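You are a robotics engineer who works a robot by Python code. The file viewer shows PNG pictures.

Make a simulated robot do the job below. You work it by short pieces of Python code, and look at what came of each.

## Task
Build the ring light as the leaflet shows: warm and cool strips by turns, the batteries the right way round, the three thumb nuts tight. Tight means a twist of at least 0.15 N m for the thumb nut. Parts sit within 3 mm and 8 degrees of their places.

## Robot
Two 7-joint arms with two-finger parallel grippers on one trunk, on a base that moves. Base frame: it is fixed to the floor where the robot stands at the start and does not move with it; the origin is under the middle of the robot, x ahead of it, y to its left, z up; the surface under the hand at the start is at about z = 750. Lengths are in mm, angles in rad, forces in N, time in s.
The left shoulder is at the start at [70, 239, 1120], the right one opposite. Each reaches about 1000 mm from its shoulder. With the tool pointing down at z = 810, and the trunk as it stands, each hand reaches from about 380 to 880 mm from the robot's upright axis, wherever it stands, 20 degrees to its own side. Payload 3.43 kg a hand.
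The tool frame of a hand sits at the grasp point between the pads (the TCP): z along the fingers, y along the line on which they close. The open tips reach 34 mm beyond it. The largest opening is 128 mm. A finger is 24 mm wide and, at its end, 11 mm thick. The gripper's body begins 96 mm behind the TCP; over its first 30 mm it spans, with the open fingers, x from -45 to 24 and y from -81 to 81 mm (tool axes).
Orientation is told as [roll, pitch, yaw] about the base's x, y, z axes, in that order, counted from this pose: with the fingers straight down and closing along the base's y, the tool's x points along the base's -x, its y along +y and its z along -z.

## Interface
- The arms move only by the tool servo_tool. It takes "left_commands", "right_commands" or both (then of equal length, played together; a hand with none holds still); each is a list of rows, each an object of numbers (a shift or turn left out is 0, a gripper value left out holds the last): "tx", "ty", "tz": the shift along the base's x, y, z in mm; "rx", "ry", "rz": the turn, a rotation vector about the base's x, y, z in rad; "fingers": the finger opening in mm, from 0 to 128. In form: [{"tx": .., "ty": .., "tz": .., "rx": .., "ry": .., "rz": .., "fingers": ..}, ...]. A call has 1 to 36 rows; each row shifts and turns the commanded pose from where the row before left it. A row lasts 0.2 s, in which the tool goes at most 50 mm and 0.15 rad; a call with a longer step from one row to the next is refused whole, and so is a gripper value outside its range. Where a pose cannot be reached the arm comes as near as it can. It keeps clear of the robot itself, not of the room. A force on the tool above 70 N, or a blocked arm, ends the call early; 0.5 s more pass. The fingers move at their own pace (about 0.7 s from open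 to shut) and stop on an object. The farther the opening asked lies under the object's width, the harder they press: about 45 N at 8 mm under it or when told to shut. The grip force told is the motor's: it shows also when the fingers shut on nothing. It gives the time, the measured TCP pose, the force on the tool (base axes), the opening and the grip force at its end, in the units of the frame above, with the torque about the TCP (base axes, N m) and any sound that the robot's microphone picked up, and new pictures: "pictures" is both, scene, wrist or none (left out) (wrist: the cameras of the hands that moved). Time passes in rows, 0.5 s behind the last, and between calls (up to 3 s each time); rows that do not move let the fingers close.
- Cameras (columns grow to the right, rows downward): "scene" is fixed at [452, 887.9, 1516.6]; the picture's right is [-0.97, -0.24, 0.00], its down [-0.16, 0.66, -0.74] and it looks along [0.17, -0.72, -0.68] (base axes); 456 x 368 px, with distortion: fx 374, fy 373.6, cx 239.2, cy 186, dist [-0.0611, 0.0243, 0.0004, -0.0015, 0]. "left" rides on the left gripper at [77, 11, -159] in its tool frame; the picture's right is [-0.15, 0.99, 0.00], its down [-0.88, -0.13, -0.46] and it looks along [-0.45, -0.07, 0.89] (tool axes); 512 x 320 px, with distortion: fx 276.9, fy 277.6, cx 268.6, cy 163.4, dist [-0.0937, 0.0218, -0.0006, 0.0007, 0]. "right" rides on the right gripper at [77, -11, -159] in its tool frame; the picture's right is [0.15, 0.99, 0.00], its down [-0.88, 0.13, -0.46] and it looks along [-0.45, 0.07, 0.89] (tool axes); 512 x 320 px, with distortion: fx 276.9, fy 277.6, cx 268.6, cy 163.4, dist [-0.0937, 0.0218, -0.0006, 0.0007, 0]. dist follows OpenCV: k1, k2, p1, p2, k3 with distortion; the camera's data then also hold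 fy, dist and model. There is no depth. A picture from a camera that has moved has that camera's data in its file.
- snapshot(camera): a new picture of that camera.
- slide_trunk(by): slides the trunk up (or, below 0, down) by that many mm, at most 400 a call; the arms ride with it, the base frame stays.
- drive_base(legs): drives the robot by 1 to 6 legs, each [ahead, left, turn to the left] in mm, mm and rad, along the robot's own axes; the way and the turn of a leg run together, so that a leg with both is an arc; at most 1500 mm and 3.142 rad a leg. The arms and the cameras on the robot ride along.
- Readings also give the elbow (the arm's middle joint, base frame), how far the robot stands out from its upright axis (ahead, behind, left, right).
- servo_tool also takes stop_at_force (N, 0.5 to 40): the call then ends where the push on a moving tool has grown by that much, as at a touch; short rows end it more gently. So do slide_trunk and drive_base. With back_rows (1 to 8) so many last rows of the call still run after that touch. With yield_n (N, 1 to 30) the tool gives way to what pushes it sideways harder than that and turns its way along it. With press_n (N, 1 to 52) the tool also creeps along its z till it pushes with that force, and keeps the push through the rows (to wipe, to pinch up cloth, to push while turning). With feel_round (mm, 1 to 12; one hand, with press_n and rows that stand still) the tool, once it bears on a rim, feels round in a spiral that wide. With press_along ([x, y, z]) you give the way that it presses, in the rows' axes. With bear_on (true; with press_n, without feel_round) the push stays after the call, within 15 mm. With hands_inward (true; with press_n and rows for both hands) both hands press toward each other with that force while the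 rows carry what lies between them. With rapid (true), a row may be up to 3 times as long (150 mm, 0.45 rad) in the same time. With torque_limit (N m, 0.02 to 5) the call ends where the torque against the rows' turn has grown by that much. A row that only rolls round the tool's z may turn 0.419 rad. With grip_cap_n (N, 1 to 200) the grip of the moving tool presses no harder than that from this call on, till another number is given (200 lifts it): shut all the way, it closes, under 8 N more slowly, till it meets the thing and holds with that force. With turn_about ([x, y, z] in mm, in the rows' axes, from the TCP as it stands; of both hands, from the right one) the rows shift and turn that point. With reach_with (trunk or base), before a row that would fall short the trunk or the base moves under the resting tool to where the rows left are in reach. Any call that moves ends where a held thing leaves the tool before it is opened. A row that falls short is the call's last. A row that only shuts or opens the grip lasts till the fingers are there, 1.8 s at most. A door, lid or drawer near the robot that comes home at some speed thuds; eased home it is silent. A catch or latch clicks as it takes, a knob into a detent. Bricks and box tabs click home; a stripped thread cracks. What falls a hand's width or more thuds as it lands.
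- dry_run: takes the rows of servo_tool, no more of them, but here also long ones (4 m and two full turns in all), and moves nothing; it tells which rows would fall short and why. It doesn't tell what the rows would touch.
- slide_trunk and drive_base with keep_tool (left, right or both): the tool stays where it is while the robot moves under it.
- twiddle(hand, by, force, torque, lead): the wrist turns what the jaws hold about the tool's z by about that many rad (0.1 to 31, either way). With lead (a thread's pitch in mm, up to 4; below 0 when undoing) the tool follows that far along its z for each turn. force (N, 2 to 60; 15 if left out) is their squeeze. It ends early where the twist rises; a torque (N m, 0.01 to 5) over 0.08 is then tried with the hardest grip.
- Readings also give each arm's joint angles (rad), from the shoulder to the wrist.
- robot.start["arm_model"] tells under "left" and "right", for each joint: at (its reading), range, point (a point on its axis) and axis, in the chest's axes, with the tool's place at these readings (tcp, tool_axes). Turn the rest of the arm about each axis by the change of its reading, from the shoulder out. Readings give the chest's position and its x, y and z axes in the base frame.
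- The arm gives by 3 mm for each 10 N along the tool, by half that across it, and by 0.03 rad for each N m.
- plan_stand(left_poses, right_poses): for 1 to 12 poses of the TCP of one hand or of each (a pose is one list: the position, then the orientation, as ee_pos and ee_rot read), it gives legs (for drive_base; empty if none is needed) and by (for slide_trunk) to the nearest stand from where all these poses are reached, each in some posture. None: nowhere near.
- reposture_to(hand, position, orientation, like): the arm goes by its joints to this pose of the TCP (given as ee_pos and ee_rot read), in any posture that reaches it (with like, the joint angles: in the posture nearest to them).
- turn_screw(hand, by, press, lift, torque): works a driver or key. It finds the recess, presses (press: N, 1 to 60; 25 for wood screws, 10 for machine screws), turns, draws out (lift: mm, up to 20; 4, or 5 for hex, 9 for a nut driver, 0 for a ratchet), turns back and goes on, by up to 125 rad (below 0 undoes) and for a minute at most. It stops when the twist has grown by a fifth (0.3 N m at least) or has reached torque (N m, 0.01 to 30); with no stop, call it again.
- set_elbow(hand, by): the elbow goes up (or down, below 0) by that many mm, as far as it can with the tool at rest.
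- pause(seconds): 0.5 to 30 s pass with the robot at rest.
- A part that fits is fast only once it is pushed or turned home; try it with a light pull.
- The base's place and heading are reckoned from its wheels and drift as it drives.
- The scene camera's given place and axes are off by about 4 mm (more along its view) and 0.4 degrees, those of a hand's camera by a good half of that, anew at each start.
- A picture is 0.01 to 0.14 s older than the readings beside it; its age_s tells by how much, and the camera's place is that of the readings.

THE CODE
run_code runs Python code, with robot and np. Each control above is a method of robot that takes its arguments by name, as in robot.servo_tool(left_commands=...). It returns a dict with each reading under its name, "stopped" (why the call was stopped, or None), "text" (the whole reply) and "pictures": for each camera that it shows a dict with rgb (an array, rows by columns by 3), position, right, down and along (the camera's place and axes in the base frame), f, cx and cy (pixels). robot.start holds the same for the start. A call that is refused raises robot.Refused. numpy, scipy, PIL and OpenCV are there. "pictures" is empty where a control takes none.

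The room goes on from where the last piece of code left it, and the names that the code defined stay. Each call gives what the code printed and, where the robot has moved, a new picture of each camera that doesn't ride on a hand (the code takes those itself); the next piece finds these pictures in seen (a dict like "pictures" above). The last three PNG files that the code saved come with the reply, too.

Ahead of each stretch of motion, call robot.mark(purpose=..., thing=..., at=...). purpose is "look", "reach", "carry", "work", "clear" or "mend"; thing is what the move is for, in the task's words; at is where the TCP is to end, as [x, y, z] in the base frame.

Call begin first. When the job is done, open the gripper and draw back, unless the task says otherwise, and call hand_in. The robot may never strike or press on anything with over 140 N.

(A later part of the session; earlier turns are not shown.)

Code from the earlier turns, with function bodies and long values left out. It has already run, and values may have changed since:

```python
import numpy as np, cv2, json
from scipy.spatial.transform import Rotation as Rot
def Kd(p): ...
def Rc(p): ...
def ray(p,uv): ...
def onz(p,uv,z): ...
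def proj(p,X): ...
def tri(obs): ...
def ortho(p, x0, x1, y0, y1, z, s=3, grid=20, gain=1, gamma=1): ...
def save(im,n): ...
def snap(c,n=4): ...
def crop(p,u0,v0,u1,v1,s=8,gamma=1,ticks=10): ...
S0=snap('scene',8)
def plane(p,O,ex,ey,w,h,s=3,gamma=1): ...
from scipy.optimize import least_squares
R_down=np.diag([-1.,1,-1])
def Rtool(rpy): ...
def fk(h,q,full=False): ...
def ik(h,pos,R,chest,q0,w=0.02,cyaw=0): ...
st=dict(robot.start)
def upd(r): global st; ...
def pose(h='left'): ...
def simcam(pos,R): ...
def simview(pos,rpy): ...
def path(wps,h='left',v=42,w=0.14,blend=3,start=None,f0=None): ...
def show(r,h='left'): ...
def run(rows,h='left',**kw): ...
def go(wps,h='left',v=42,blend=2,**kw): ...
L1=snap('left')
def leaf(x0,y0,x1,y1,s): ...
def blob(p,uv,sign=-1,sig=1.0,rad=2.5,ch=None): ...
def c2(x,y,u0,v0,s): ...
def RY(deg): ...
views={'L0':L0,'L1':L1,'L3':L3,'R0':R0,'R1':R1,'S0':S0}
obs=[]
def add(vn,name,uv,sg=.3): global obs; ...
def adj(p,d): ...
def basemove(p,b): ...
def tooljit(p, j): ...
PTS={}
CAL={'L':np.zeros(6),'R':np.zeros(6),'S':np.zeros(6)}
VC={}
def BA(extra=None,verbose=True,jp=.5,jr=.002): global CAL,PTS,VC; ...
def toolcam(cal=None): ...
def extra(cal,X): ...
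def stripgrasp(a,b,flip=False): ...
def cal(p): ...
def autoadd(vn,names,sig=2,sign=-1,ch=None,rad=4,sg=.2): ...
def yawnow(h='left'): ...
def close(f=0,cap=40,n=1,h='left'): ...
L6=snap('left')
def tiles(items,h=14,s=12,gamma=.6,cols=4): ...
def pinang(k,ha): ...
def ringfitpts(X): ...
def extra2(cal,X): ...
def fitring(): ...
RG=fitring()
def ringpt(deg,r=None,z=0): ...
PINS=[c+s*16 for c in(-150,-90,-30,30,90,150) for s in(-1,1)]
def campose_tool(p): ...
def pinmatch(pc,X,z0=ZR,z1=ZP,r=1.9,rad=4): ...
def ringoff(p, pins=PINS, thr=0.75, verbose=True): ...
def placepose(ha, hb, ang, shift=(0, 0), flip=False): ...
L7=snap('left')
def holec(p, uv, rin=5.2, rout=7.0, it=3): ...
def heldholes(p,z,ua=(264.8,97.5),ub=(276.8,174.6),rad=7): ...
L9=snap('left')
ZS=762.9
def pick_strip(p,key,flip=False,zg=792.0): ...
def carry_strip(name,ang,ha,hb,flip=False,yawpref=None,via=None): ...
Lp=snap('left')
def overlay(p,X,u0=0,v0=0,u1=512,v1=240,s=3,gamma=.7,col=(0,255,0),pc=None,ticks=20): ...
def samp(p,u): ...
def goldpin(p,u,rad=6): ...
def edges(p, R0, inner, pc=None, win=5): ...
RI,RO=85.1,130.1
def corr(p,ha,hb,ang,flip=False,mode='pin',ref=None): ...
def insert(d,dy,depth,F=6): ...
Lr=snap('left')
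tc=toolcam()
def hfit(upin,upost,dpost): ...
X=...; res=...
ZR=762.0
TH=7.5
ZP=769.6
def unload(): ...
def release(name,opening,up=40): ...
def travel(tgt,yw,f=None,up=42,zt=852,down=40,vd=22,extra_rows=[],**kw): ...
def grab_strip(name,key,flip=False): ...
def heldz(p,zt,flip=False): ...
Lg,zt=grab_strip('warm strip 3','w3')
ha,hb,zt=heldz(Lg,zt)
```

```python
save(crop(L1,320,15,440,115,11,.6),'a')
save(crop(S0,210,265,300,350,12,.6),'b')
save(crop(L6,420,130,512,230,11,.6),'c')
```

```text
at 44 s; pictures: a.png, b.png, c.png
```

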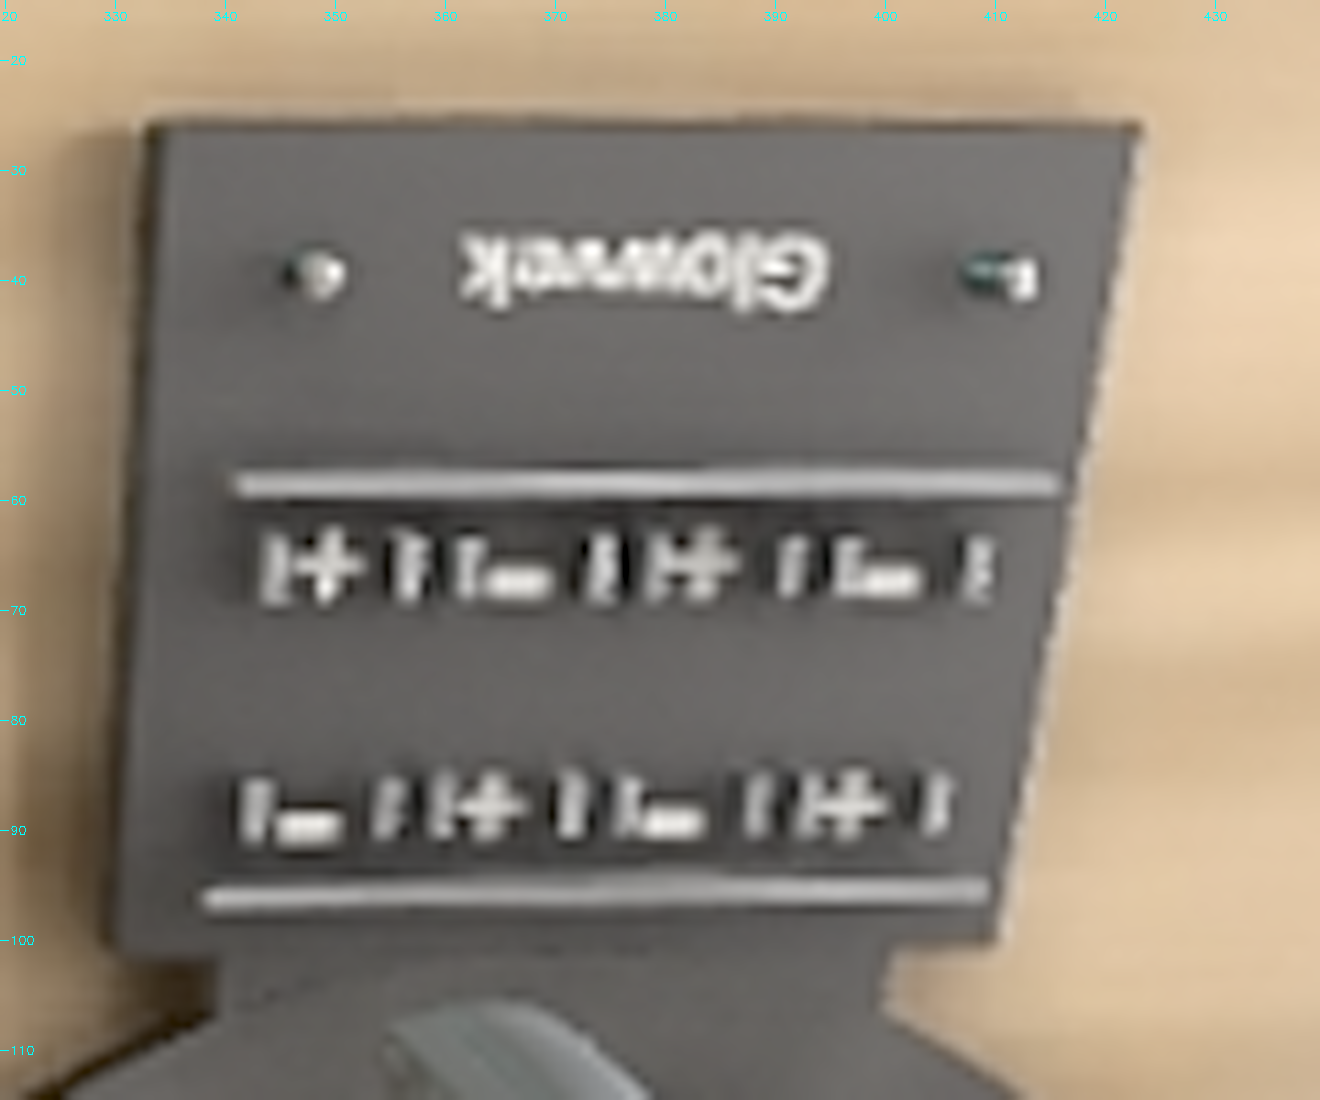

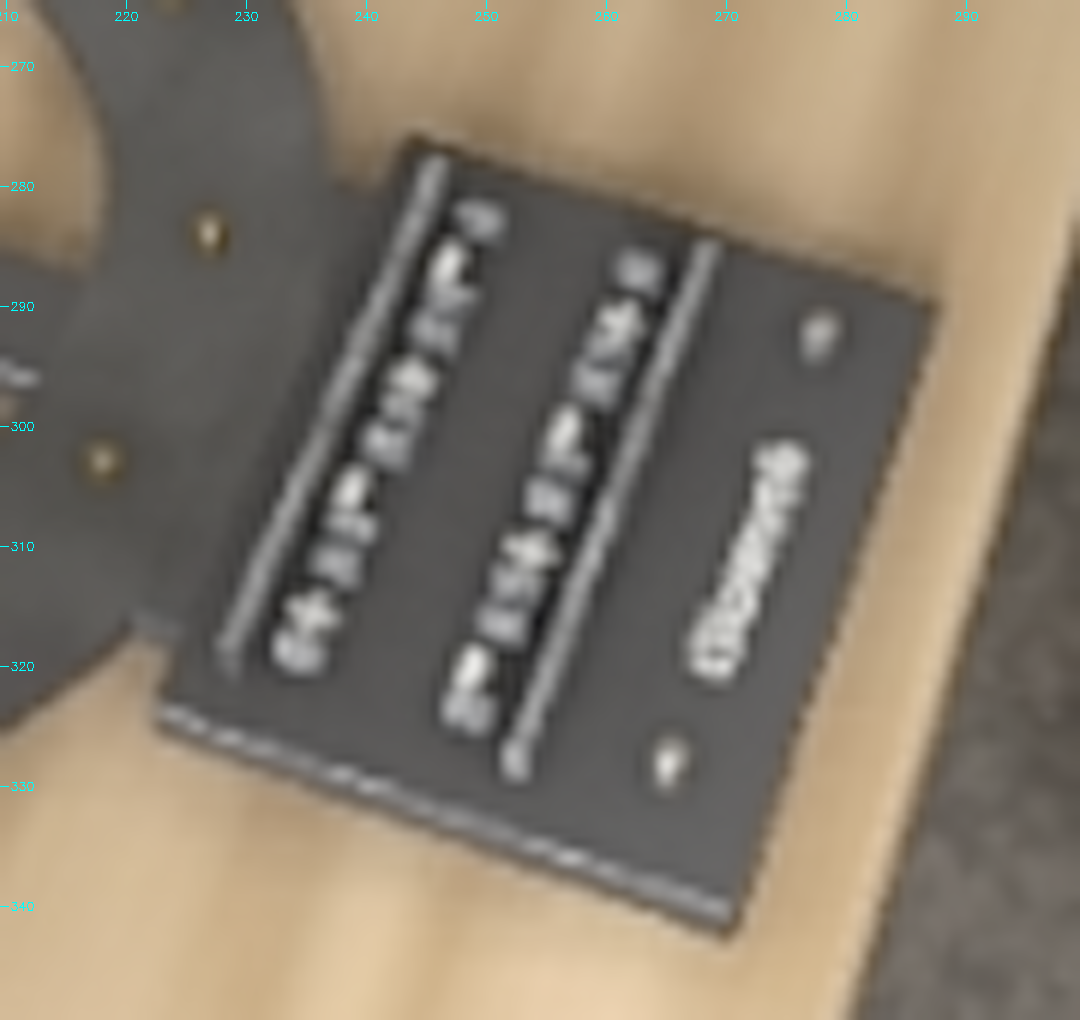

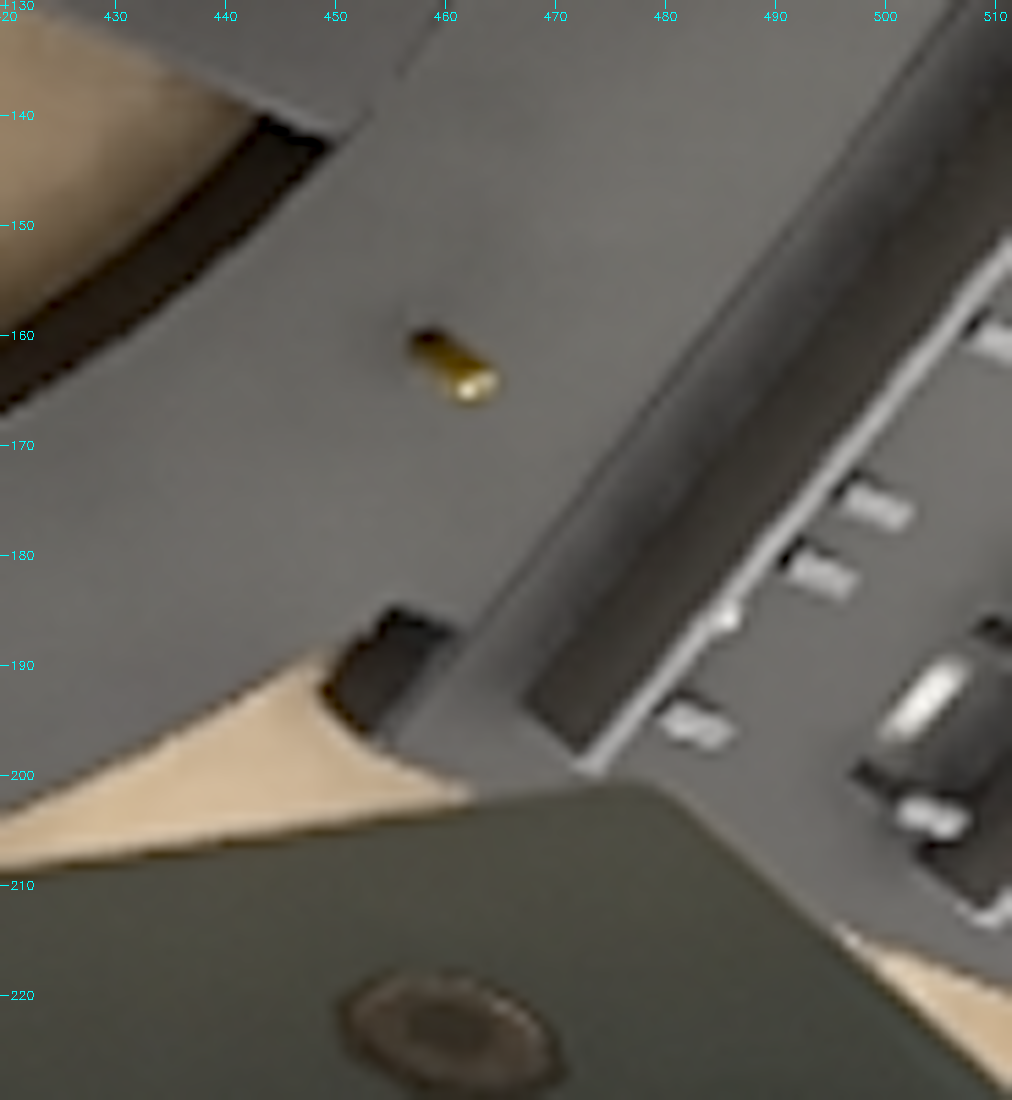

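```python
def to_ring(name,ang,ha,hb,flip=False):
    pos,yw=placepose(ha,hb,ang,flip=flip)
    if yw>320: yw-=360
    robot.mark(purpose='carry',thing=name,at=[pos[0],pos[1],ZR+ha[2]+TH])
    return travel([*pos,ZP+ha[2]+TH+3.2],yw,zt=857,down=38,vd=20)
to_ring('warm strip 3',150,ha,hb)
Lp=snap('left'); ha,hb=heldholes(Lp,zt); d,dy,zb=corr(Lp,ha,hb,150)
save(overlay(Lp,[ringpt(a,z=z) for a in PINS for z in(ZR,ZP)]),'a')
```

```text
t 49.0 stop None | pos [613.3, 503.5, 808.5] rot [-0.005, -0.004, -2.245] F [-0.6, 0.2, -1.3] M [0.04, -0.02, 0.02] w 25.0 g 39.6
   >> left joints allow a turn about the tool's z of: [4.363, -1.571]
held [28.15  2.64 29.18] [-31.     4.2   29.18] chord 59.17
ref [291.4  20.5] shift [-0.91 -0.75] edge resid []
correction [0.31 0.37] yaw -0.0 bottom z 771.4
at 49 s; pictures: scene, a.png
```

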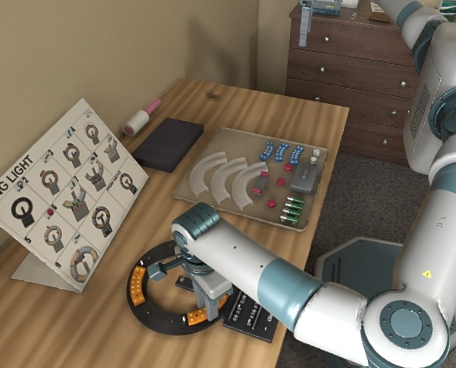

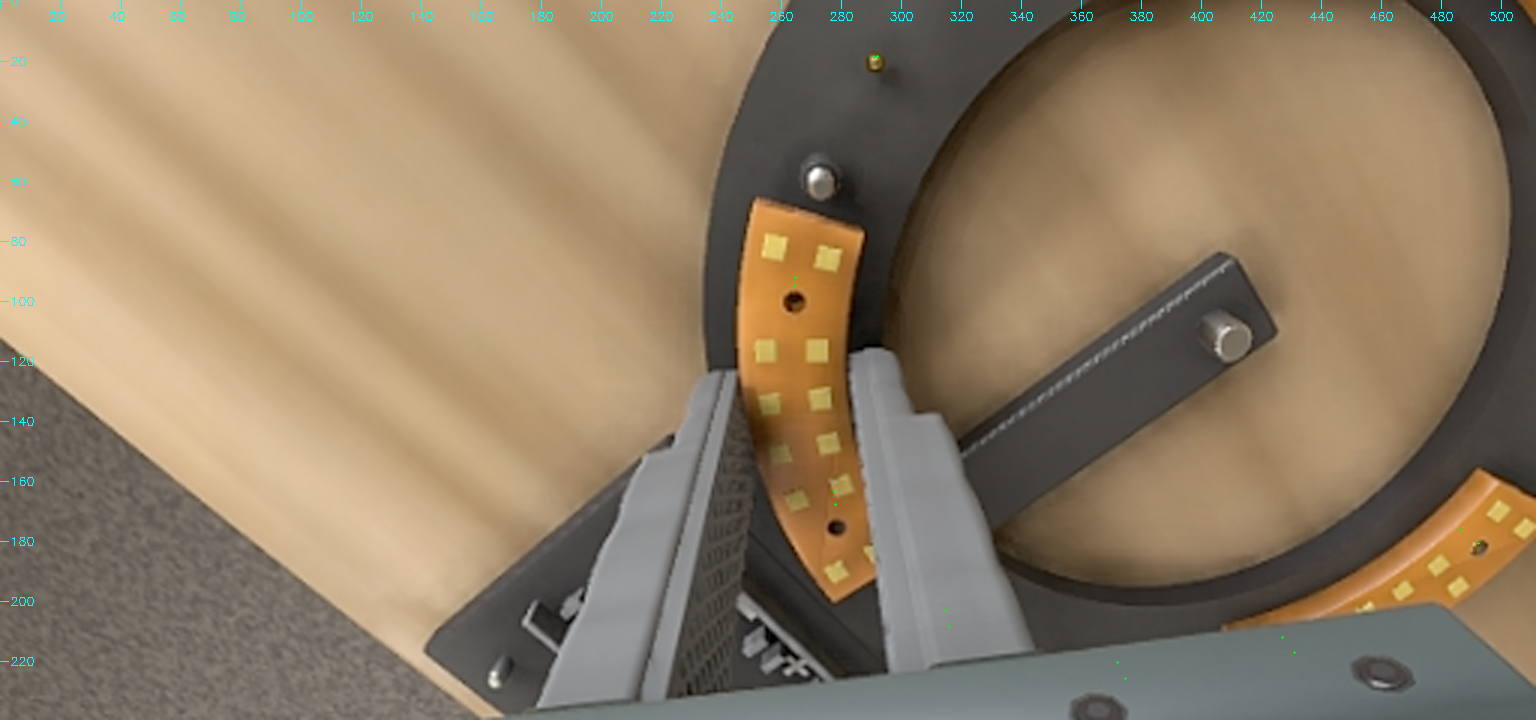

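```python
r=insert(d,dy,zb-ZR+7,12)
Lq=snap('left'); corr(Lq,ha,hb,150)
save(crop(Lq,150,0,400,240,5,.7),'a')
```

```text
t 51.3 stop stopped in row 8 (left hand): the force on the tool changed by as much as was asked; the commanded pose now lies on the row's line, as far along as the tool got | pos [615.2, 503.2, 798.7] rot [-0.007, -0.002, -2.244] F [-2.3, 0.2, 2.8] M [-0.02, -0.02, 0.02] w 25.0 g 39.6
   >> left joints allow a turn about the tool's z of: [4.363, -1.571]
   >> stopped in row 8 (left hand): the force on the tool changed by as much as was asked; the commanded pose now lies on the row's line, as far along as the tool got
ref [292.7  22.8] shift [-0.82  1.  ] edge resid []
correction [-0.55 -0.69] yaw -0.09 bottom z 763.5
at 51 s; pictures: scene, a.png
```

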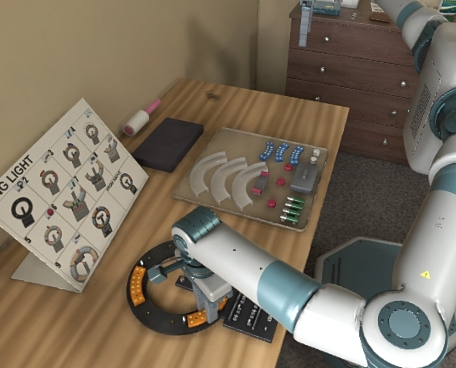

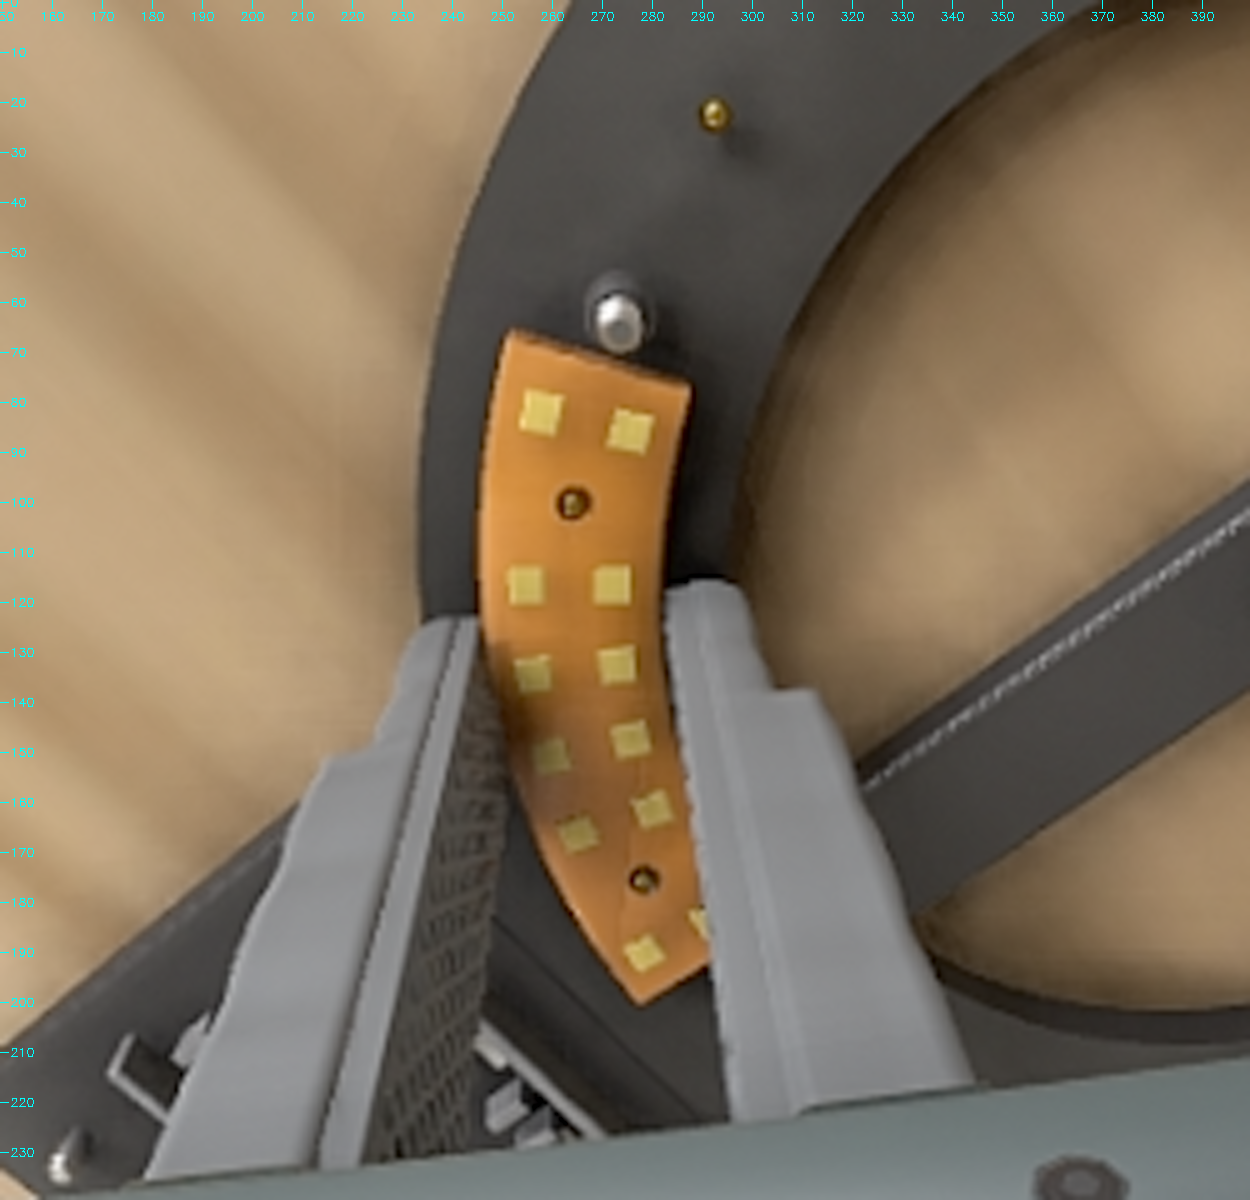

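```python
def stripcenter(key,flip):
    a,b=PTS[key+'a'][:2],PTS[key+'b'][:2]; d=(b-a)/np.linalg.norm(b-a); out=np.array([d[1],-d[0]])*(-1 if flip else 1)
    return (a+b)/2-out*np.sqrt(RG[3]**2-29.7**2)
C2,C3=stripcenter('c2',False),stripcenter('c3',True); print('gap',np.linalg.norm(C2-C3)-2*120.6)
n=(PTS['c2a'][:2]-C2)/RG[3]; t=np.array([-n[1],n[0]]); yw=(np.degrees(np.arctan2(n[1],n[0]))-90)%360; print(yw)
g=C2+n*(RG[3]-1.0)
F=[]
for s in(1,-1):
    for rr in np.linspace(17,28,6):
        for tt in np.linspace(-12,12,9): F.append([*(g+n*s*rr+t*tt),ZS])
F=np.array(F); print('clear of c3',np.linalg.norm(F[:,:2]-C3,axis=1).min()-120.6)
def ortho_pts(pc,x0,x1,y0,y1,z,s,P,grid=10,gamma=.8):
    im=ortho(pc,x0,x1,y0,y1,z,s,grid,gamma=gamma)
    for q in P: cv2.circle(im,(int((y1-q[1])*s),int((x1-q[0])*s)),2,(0,255,0),-1)
    return im
save(ortho_pts(VC['L4'],480,630,-190,-50,ZS,7,F),'a')
q,e=ik('left',[*g,792],RY(yw),np.array([89,-2,1120.]),np.array(st['left_joint angles'])); print(q.round(2),e,st['left_joint angles'])
p,_=pose()
print(robot.dry_run(left_commands=[dict(tz=55.),dict(tx=g[0]-p[0],ty=g[1]-p[1],rz=np.radians(yw-yawnow()%360)),dict(tz=-62.)])['text'])
```

```text
gap 9.748728132906876
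247.83578765853173
clear of c3 2.4928067498507716
[ 1.16 -0.05 -1.37  1.7  -1.96  1.82  2.84] 0.00020547438760677017 [1.131, 1.26, -1.25, 1.778, -1.719, 1.503, 1.403]
every row is in reach
at 51 s; pictures: scene, a.png
```

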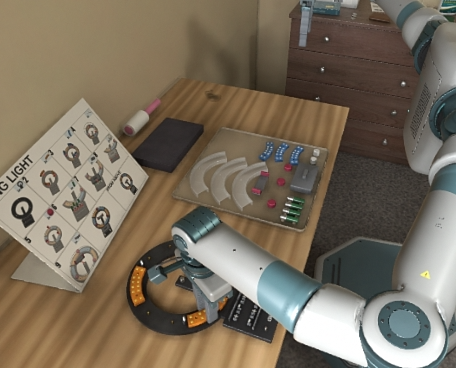

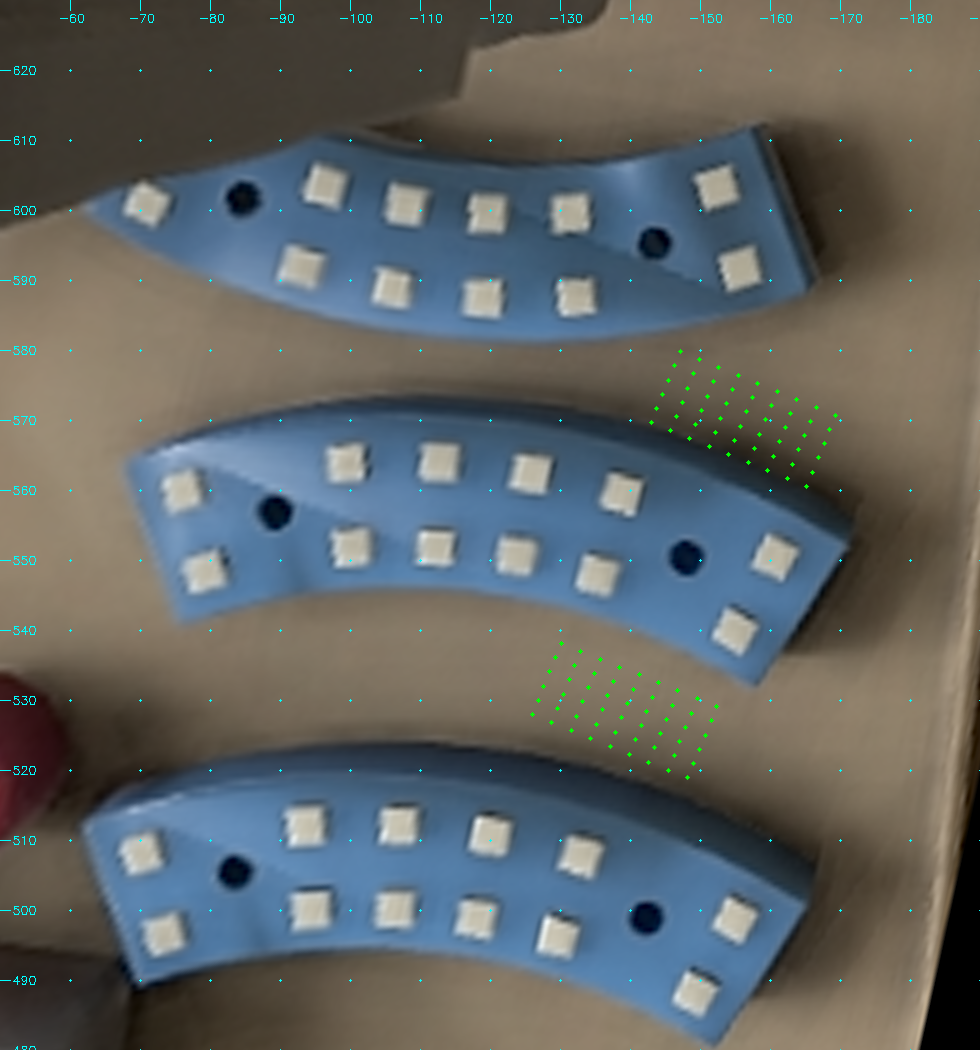

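```python
release('warm strip 3',34)
def offgrasp(a,b,extra=1.5):
    a=np.array(a)[:2];b=np.array(b)[:2]; d=(b-a)/np.linalg.norm(b-a); out=np.array([d[1],-d[0]]); C=(a+b)/2-out*np.sqrt(RG[3]**2-29.7**2)
    an=np.arctan2(*(a-C)[::-1])-np.radians(extra); return C+(RG[3]-.6)*np.array([np.cos(an),np.sin(an)]),(np.degrees(an)-90)%360
g,yw=offgrasp(PTS['c2a'],PTS['c2b']); print(g,yw)
robot.mark(purpose='reach',thing='cool strip 1',at=[*g,792])
travel([*g,803],yw,down=30)
Lp=snap('left'); views['L12']=Lp; print(st['left_joint angles'])
save(overlay(Lp,[PTS[k] for k in PTS if k[0]=='c']),'a')
```

```text
t 52.0 stop None | pos [615.3, 502.9, 798.7] rot [-0.007, -0.004, -2.244] F [-0.3, 0.6, 0.5] M [0.02, 0.03, 0.01] w 34.4 g 0.0
   >> left joints allow a turn about the tool's z of: [4.363, -1.571]
[ 548.61823444 -150.44578468] 246.33578765853173
t 57.0 stop None | pos [548.4, -149.7, 803.7] rot [0.002, 0.004, -1.985] F [0.5, -0.6, -0.7] M [-0.01, 0.01, -0.03] w 34.4 g 0.1
   >> left joints allow a turn about the tool's z of: [5.934, -0.175]
[1.274, -0.044, -1.477, 1.71, -1.861, 1.714, 2.876]
at 57 s; pictures: scene, a.png
```

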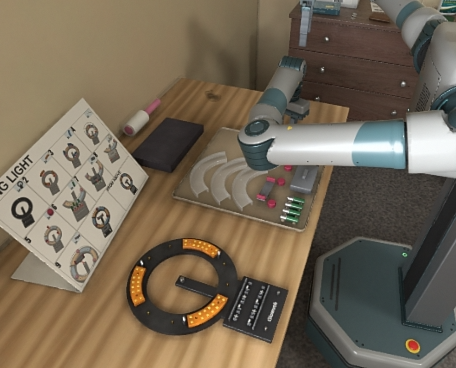

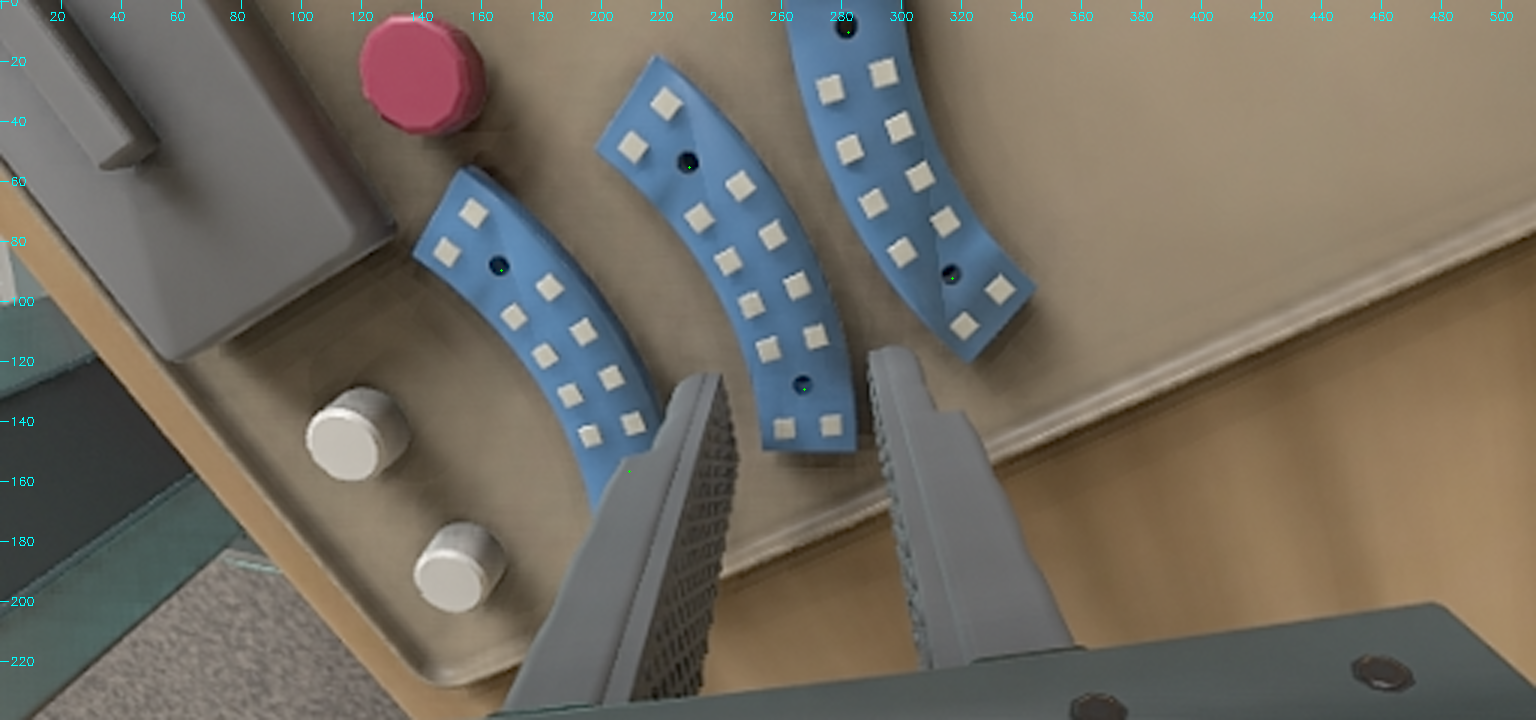

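```python
for k,(ri,ro) in {'c2a':(4.5,6.2),'c2b':(5.2,7),'c1b':(5,6.5),'c3a':(5,6.5)}.items():
    u=holec(Lp,blob(Lp,proj(cal(Lp),PTS[k]),sig=2.3,rad=4),ri,ro); add('L12',k,u,.25)
add('L12','kn1',c2(341,442,0,0,3),.4);add('L12','kn2',c2(449,578,0,0,3),.4);add('L12','nut3',c2(414,74,0,0,3),.6)
obs=[o for o in obs if o[0]!='L10']
BA(extra2,False,jp=.5,jr=.003); print(CAL['L'].round(4)); RG=fitring()
for k in('c2a','c2b','c3a','c3b','c1a','c1b','kn1','kn2','nut3'): print(k,PTS[k].round(1))
pc=cal(Lp); O={o[1]:o[2] for o in obs if o[0]=='L12'}
g,yw=offgrasp(onz(pc,O['c2a'],ZS),onz(pc,O['c2b'],ZS)); tp,TR=campose_tool(Lp); d=g-tp[:2]
cy=np.degrees(Rot.from_matrix(TR@R_down).as_euler('xyz')[2])%360; dz=791.6-(tp[2]+pose()[0][2])/2; print(d,yw-cy,dz)
r=run([dict(tx=d[0],ty=d[1],tz=dz*.25,rz=np.radians(yw-cy)),dict(tz=dz*.4),dict(tz=dz*.35)],stop_at_force=6)
if not r['stopped']: close()
Lg=snap('left'); zt=(campose_tool(Lg)[0][2]+pose()[0][2])/2-ZS; print(zt)
save(crop(Lg,150,0,400,240,5),'a')
```

```text
[ 1.4584  1.3434  3.5542 -0.0006 -0.0011  0.0021]
ring [698.55 436.89  -0.12 107.55 768.43] -7.11 chord 59.28819412404876
c2a [ 550.3 -147.6  762.6]
c2b [556.8 -88.9 762.7]
c3a [ 595.  -143.   762.3]
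c3b [601.4 -84.4 762.9]
c1a [ 498.7 -141.9  762.7]
c1b [505.3 -83.2 762.8]
kn1 [442.6 -94.8 768.3]
kn2 [ 437.4 -141.   767.8]
nut3 [517.8 -40.8 764.4]
[0.8178319  1.17195637] 0.03589894735432608 -12.200709284602567
t 58.1 stop None | pos [549.9, -148.3, 790.8] rot [0.002, 0.004, -1.983] F [-0.2, -0.6, 0.5] M [0.03, -0.01, -0.01] w 34.4 g 0.1
   >> left joints allow a turn about the tool's z of: [5.934, -0.175]
t 58.8 stop None | pos [549.5, -148.1, 791.2] rot [0.006, -0.001, -1.985] F [0.0, -0.9, 0.7] M [0.08, 0.0, -0.06] w 25.2 g 36.4
   >> left joints allow a turn about the tool's z of: [5.934, -0.175]
28.629172770936634
at 59 s; pictures: scene, a.png
```

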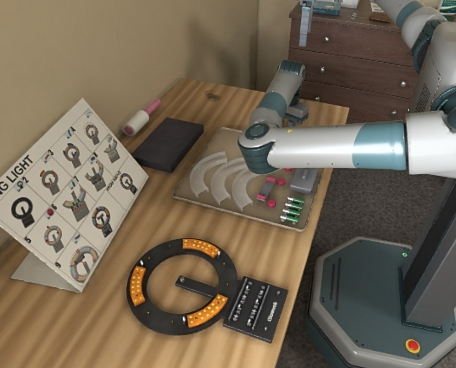

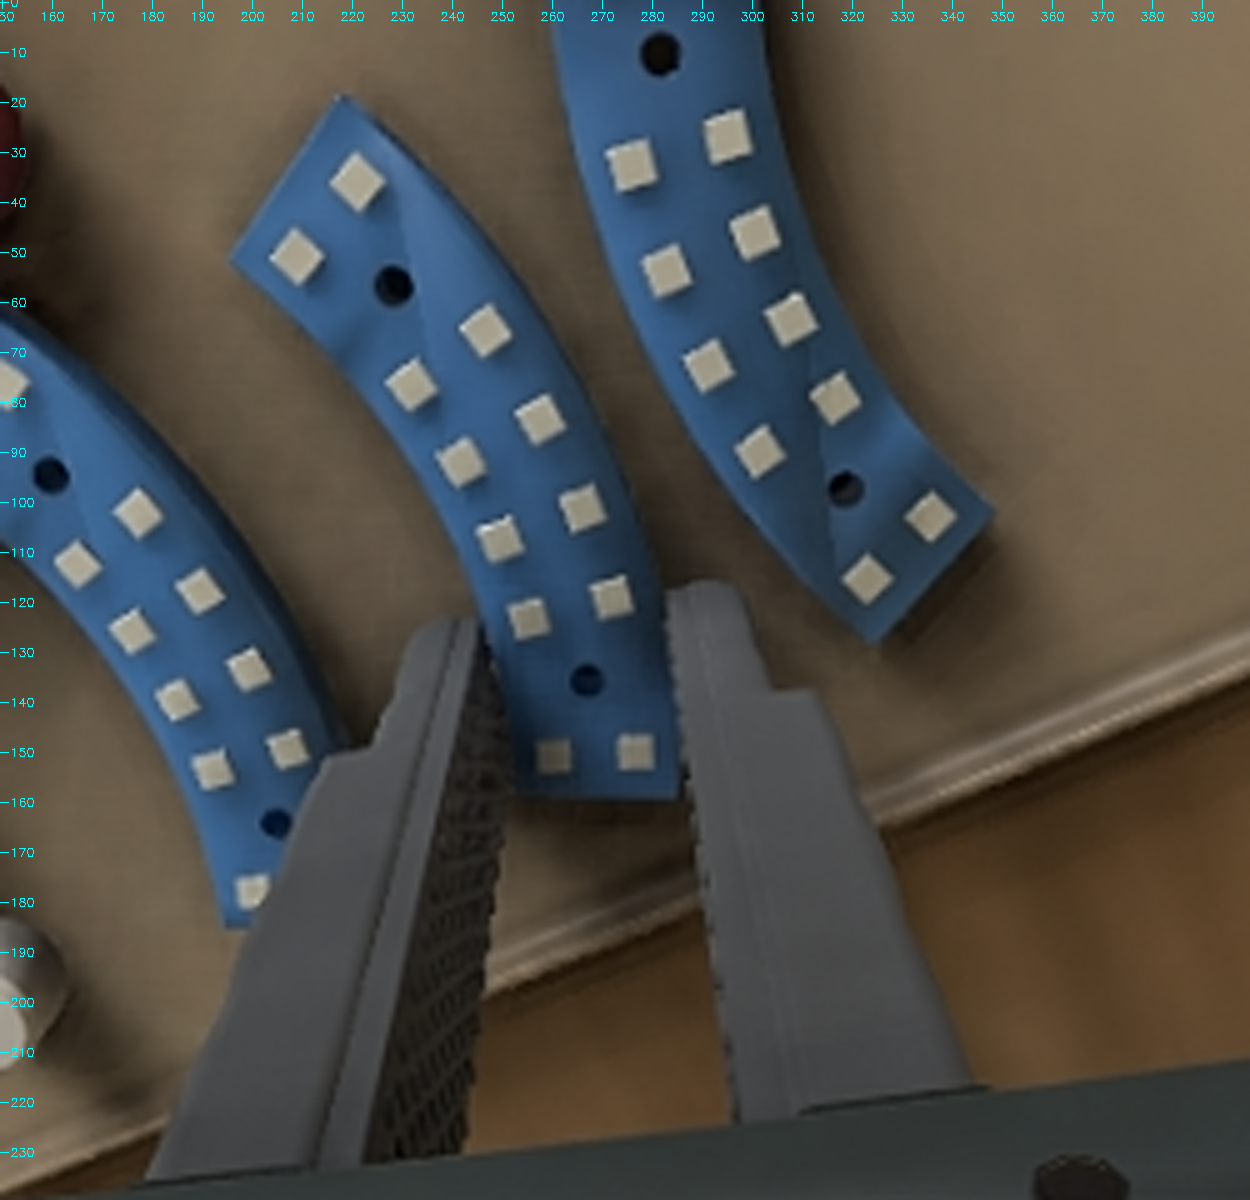

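```python
def holec(p,uv,rin=5.2,rout=7.0,it=3):
    uv=np.array(uv,float); k=5; a=np.arange(-9*k,9*k+1)/k; U,V=np.meshgrid(a,a); rr=np.hypot(U,V)
    for _ in range(it):
        im=cv2.remap(np.asarray(p['rgb'],np.float32),(U+uv[0]).astype(np.float32),(V+uv[1]).astype(np.float32),cv2.INTER_LINEAR)
        bg=np.median(im[(rr>rin)&(rr<rout)],0); c=np.argmax(bg); al=np.clip(((bg[c]-im[...,c])/bg[c]-.12)/.25,0,1)*(rr<rin)
        uv=uv+[np.sum(al*U)/al.sum(),np.sum(al*V)/al.sum()]
    return uv
def heldholes(p,z,ua=(264.8,97.5),ub=(276.8,174.6),rad=7):
    ch=[0,0,1] if HELD=='cool' else [1,0,0]
    a=holec(p,blob(p,ua,sig=2.6,rad=rad,ch=ch),5.5,7.3);b=holec(p,blob(p,ub,sig=2.2,rad=rad,ch=ch),4.7,6.3); tc=toolcam()
    A,B=onz(tc,a,z),onz(tc,b,z); print('held',a.round(1),b.round(1),A.round(2),B.round(2),'chord',np.linalg.norm(A-B).round(2)); return A,B
HELD='cool'; UA,UB=(228.4,56.7),(267,135.7)
ha,hb=heldholes(Lg,zt,UA,UB,3)
to_ring('cool strip 1',-30,ha,hb,True)
Lp=snap('left'); ha,hb=heldholes(Lp,zt,UA,UB,3)
save(overlay(Lp,[ringpt(a,z=z) for a in PINS for z in(ZR,ZP)]+[ringpt(0,z=z) for z in (775,788)]),'a')
save(tiles([(Lp,proj(cal(Lp),ringpt(0,z=785))),(Lp,proj(cal(Lp),ringpt(0,0,z=771))),(Lp,UA),(Lp,UB)],s=13),'b')
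```

```text
held [228.2  56.8] [266.9 135.7] [ 59.22 -15.77  28.63] [ 2.45  0.47 28.63] chord 59.05
t 63.1 stop None | pos [761.6, 349.1, 810.3] rot [-0.003, 0.003, -2.489] F [0.6, 0.4, -0.8] M [0.0, 0.02, -0.01] w 25.2 g 36.5
   >> left joints allow a turn about the tool's z of: [4.189, -1.745]
held [228.2  56.8] [266. 136.] [ 59.21 -15.76  28.63] [ 2.34 -0.19 28.63] chord 58.97
at 63 s; pictures: scene, a.png, b.png
```

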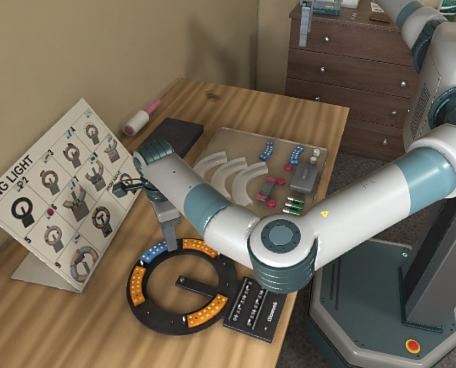

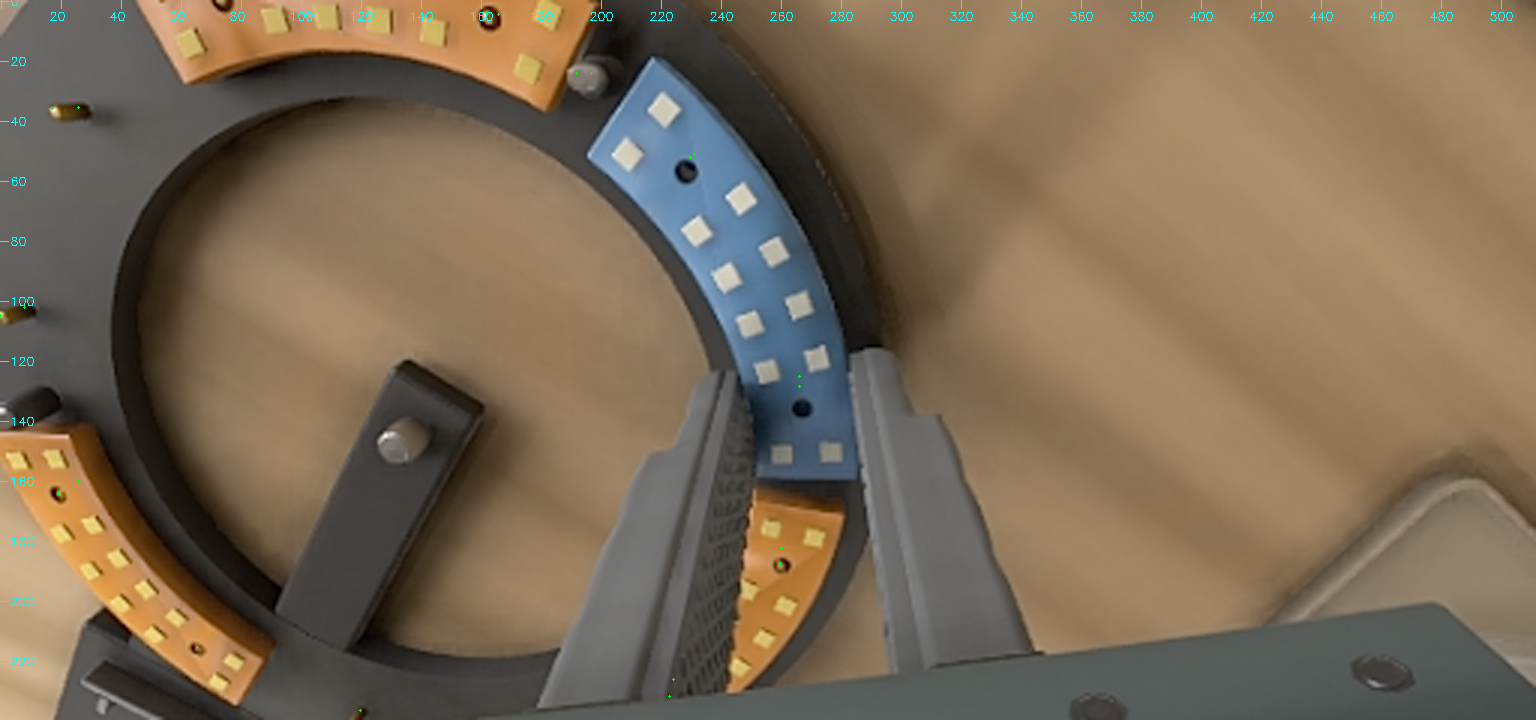

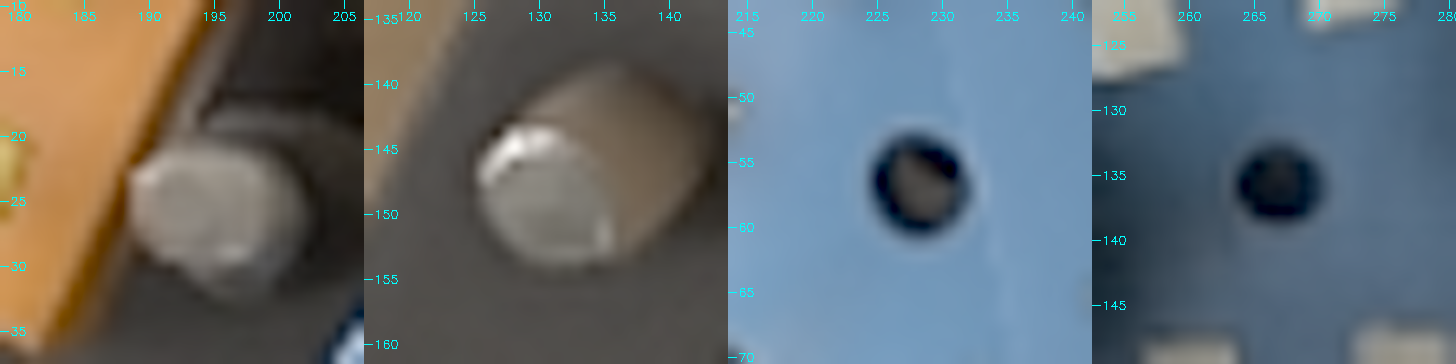

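```python
ZH=ZR+TH
def pnp(p,pts,sp=1.2,sr=.004,verbose=True):
    # refine the tool pose from known points; returns tool position and rotation in the ring model's frame
    tp,TR=campose_tool(p); tc=toolcam()
    X=np.array([a for a,_,_ in pts],float);U=np.array([b for _,b,_ in pts],float);S=np.array([c for _,_,c in pts],float)[:,None]
    def T(x): return tp+x[:3],Rot.from_rotvec(x[3:]).as_matrix()@TR
    def res(x):
        t,R=T(x); return proj(tc,(X-t)@R)-U
    s=least_squares(lambda x:np.r_[(res(x)/S).ravel(),x[:3]/sp,x[3:]/sr],np.zeros(6),x_scale=[1,1,1,.004,.004,.004])
    if verbose: print('pnp',s.x[:3].round(2),s.x[3:].round(4),'res',res(s.x).round(1).tolist())
    return T(s.x)
def camat(p,t,R):
    tc=toolcam(); q=dict(p); q['position']=t+R@tc['position']; q['right'],q['down'],q['along']=(R@Rc(tc)).T; return q
def holepts(p,angs):
    pc=cal(p); out=[]
    for a in angs:
        X=ringpt(a,z=ZH); u=proj(pc,X); warm=(np.floor(a/60)%2==0)
        rpx=2.5*277/np.linalg.norm(X-pc['position'])*1.05
        u2=holec(p,blob(p,u,sig=rpx*.8,rad=3,ch=[1,0,0] if warm else [0,0,1]),rpx+1.7,rpx+3.2); out.append((X,u2,.5))
    return out
def corr2(t,R,ha,hb,ang,flip=False):
    pos,yw=placepose(ha,hb,ang,flip=flip); mid=t+R@((ha+hb)/2+[0,0,TH]); want=(ringpt(ang-16)+ringpt(ang+16))[:2]/2
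    cy=np.degrees(Rot.from_matrix(R@R_down).as_euler('xyz')[2]); dy=(yw-cy+180)%360-180
    arm=(mid-t)[:2]; d=want-mid[:2]-np.radians(dy)*np.array([-arm[1],arm[0]])
    print('correction',d.round(2),'yaw',round(dy,2),'bottom z',mid[2].round(1)); return d,dy,mid[2]
zt=29.3; ha,hb=heldholes(Lg,zt,UA,UB,3)
POST=ringpt(0,0,771.8)
t,R=pnp(Lp,holepts(Lp,[14,-74,134,166])+[(POST,(130.5,149.3),.5)])
print('stud top at',[(z,(onz(camat(Lp,t,R),(193.3,25.4),z)-ringpt(0,z=z))[:2].round(2)) for z in(782,785,788)])
d,dy,zb=corr2(t,R,ha,hb,-30,True)
r=insert(d,dy,zb-ZR+6,10)
Lq=snap('left')
save(crop(Lq,150,0,400,240,5,.7),'a')
```

```text
held [228.2  56.8] [266.9 135.7] [ 59.17 -15.87  29.3 ] [ 2.19  0.42 29.3 ] chord 59.26
pnp [ 0.9   0.82 -0.04] [-0.0011 -0.0014  0.0032] res [[-0.2, -0.6], [-0.6, 0.2], [0.3, 0.1], [-0.0, 0.3], [0.5, 0.0]]
stud top at [(782, array([-0.33,  1.02])), (785, array([0.02, 0.36])), (788, array([ 0.37, -0.3 ]))]
correction [0.13 0.82] yaw -0.64 bottom z 773.1
t 65.5 stop stopped in row 8 (left hand): the force on the tool changed by as much as was asked; the commanded pose now lies on the row's line, as far along as the tool got | pos [761.3, 349.6, 798.3] rot [-0.004, 0.002, -2.509] F [0.7, -0.6, 2.0] M [-0.02, 0.02, -0.01] w 25.2 g 37.0
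   >> left joints allow a turn about the tool's z of: [4.189, -1.745]
   >> stopped in row 8 (left hand): the force on the tool changed by as much as was asked; the commanded pose now lies on the row's line, as far along as the tool got
at 66 s; pictures: scene, a.png
```

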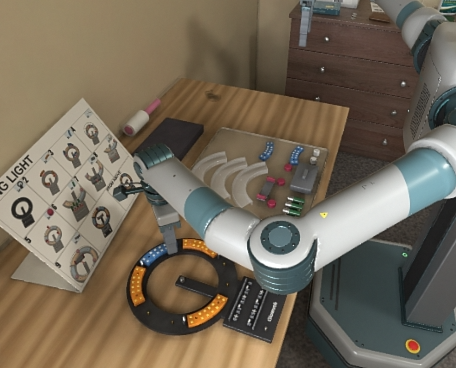

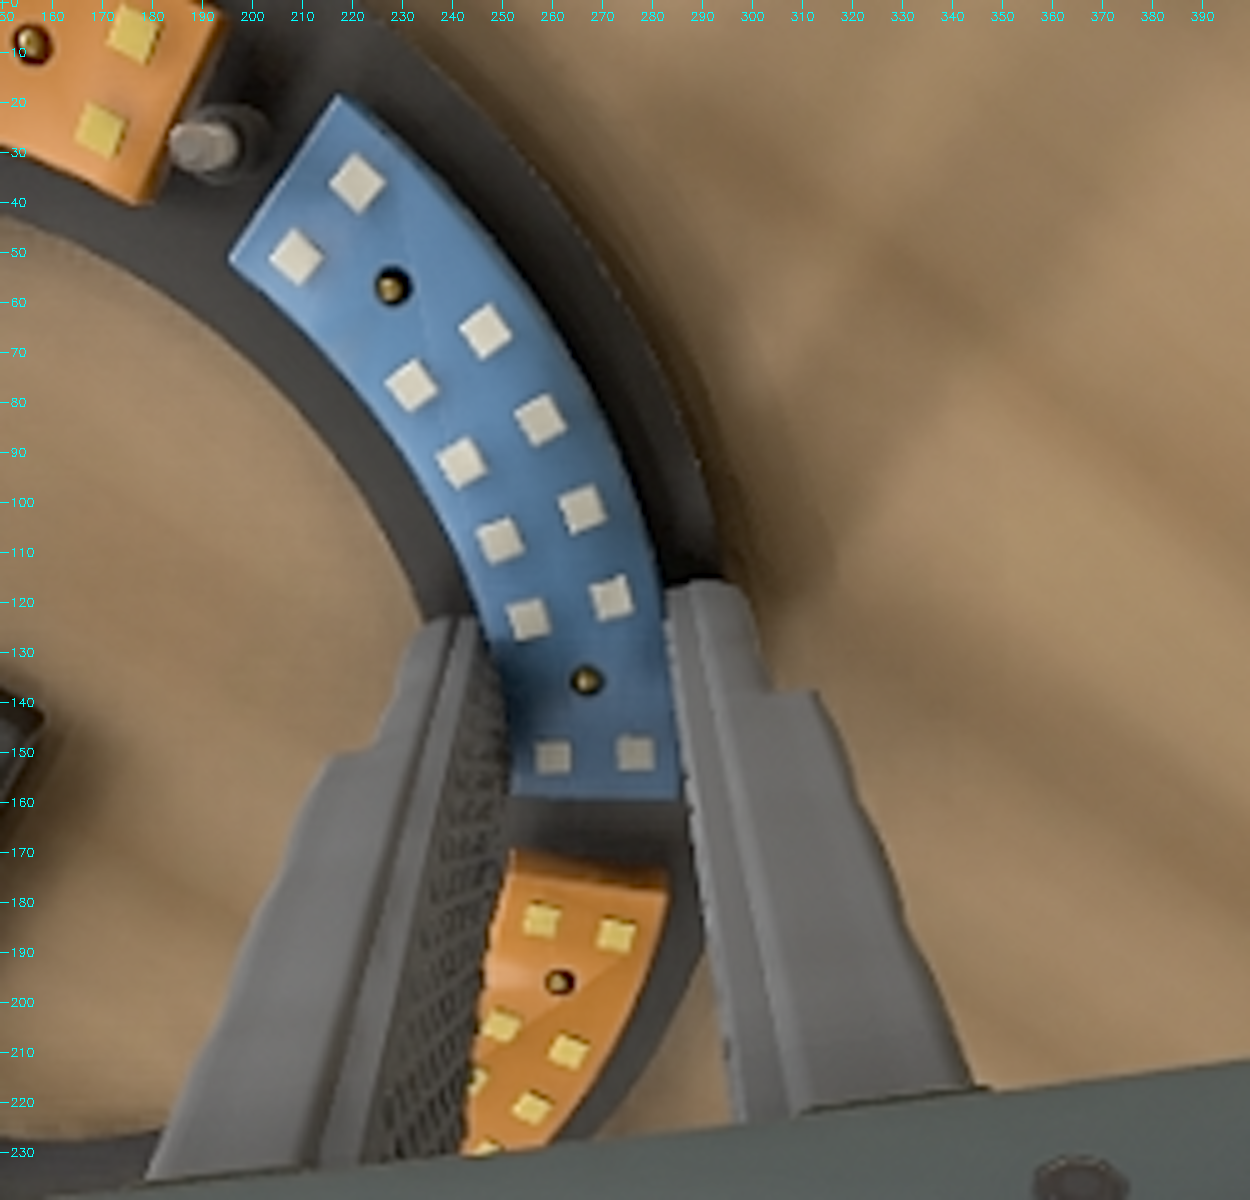

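```python
release('cool strip 1',38)
Lg,zt=grab_strip('cool strip 2','c3',True)
UA,UB=(255,99.5),(268,176)
ha,hb,zt=heldz(Lg,zt,True)
save(crop(Lg,150,40,400,240,5),'a')
assert 23<st['left_grip_width']<27 and abs(np.linalg.norm(ha-hb)-59.3)<.6
to_ring('cool strip 2',-150,ha,hb,True)
Lp=snap('left'); heldholes(Lp,zt,UA,UB)
save(overlay(Lp,[ringpt(a,z=z) for a in PINS for z in(ZH,)]+[ringpt(a,z=786.5) for a in (0,120,-120)]+[POST]),'b')
```

```text
t 66.0 stop None | pos [760.6, 351.2, 798.3] rot [-0.004, 0.002, -2.509] F [0.1, 0.0, -0.7] M [-0.01, -0.03, 0.02] w 37.8 g 0.1
   >> left joints allow a turn about the tool's z of: [4.189, -1.745]
t 71.8 stop None | pos [593.6, -113.8, 792.0] rot [0.005, -0.001, 1.467] F [1.0, 0.2, 0.0] M [-0.01, -0.01, 0.04] w 25.2 g 39.0
   >> left joints allow a turn about the tool's z of: [2.967, -3.142]
held [257.1  99.8] [268.2 175.2] [28.96 -2.16 29.04] [-29.84  -3.51  29.04] chord 58.81
z 29.0 -> 30.2
held [257.1  99.8] [268.2 175.2] [28.67 -2.25 30.25] [-30.51  -3.62  30.25] chord 59.19
t 76.6 stop None | pos [601.5, 392.4, 809.1] rot [-0.002, -0.001, 1.991] F [0.0, -0.4, -0.1] M [0.05, 0.02, 0.01] w 25.2 g 39.8
   >> left joints allow a turn about the tool's z of: [2.618, -3.316]
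held [255.6  99.8] [268.1 175. ] [28.77 -3.3  30.25] [-30.38  -3.63  30.25] chord 59.15
at 77 s; pictures: scene, a.png, b.png
```

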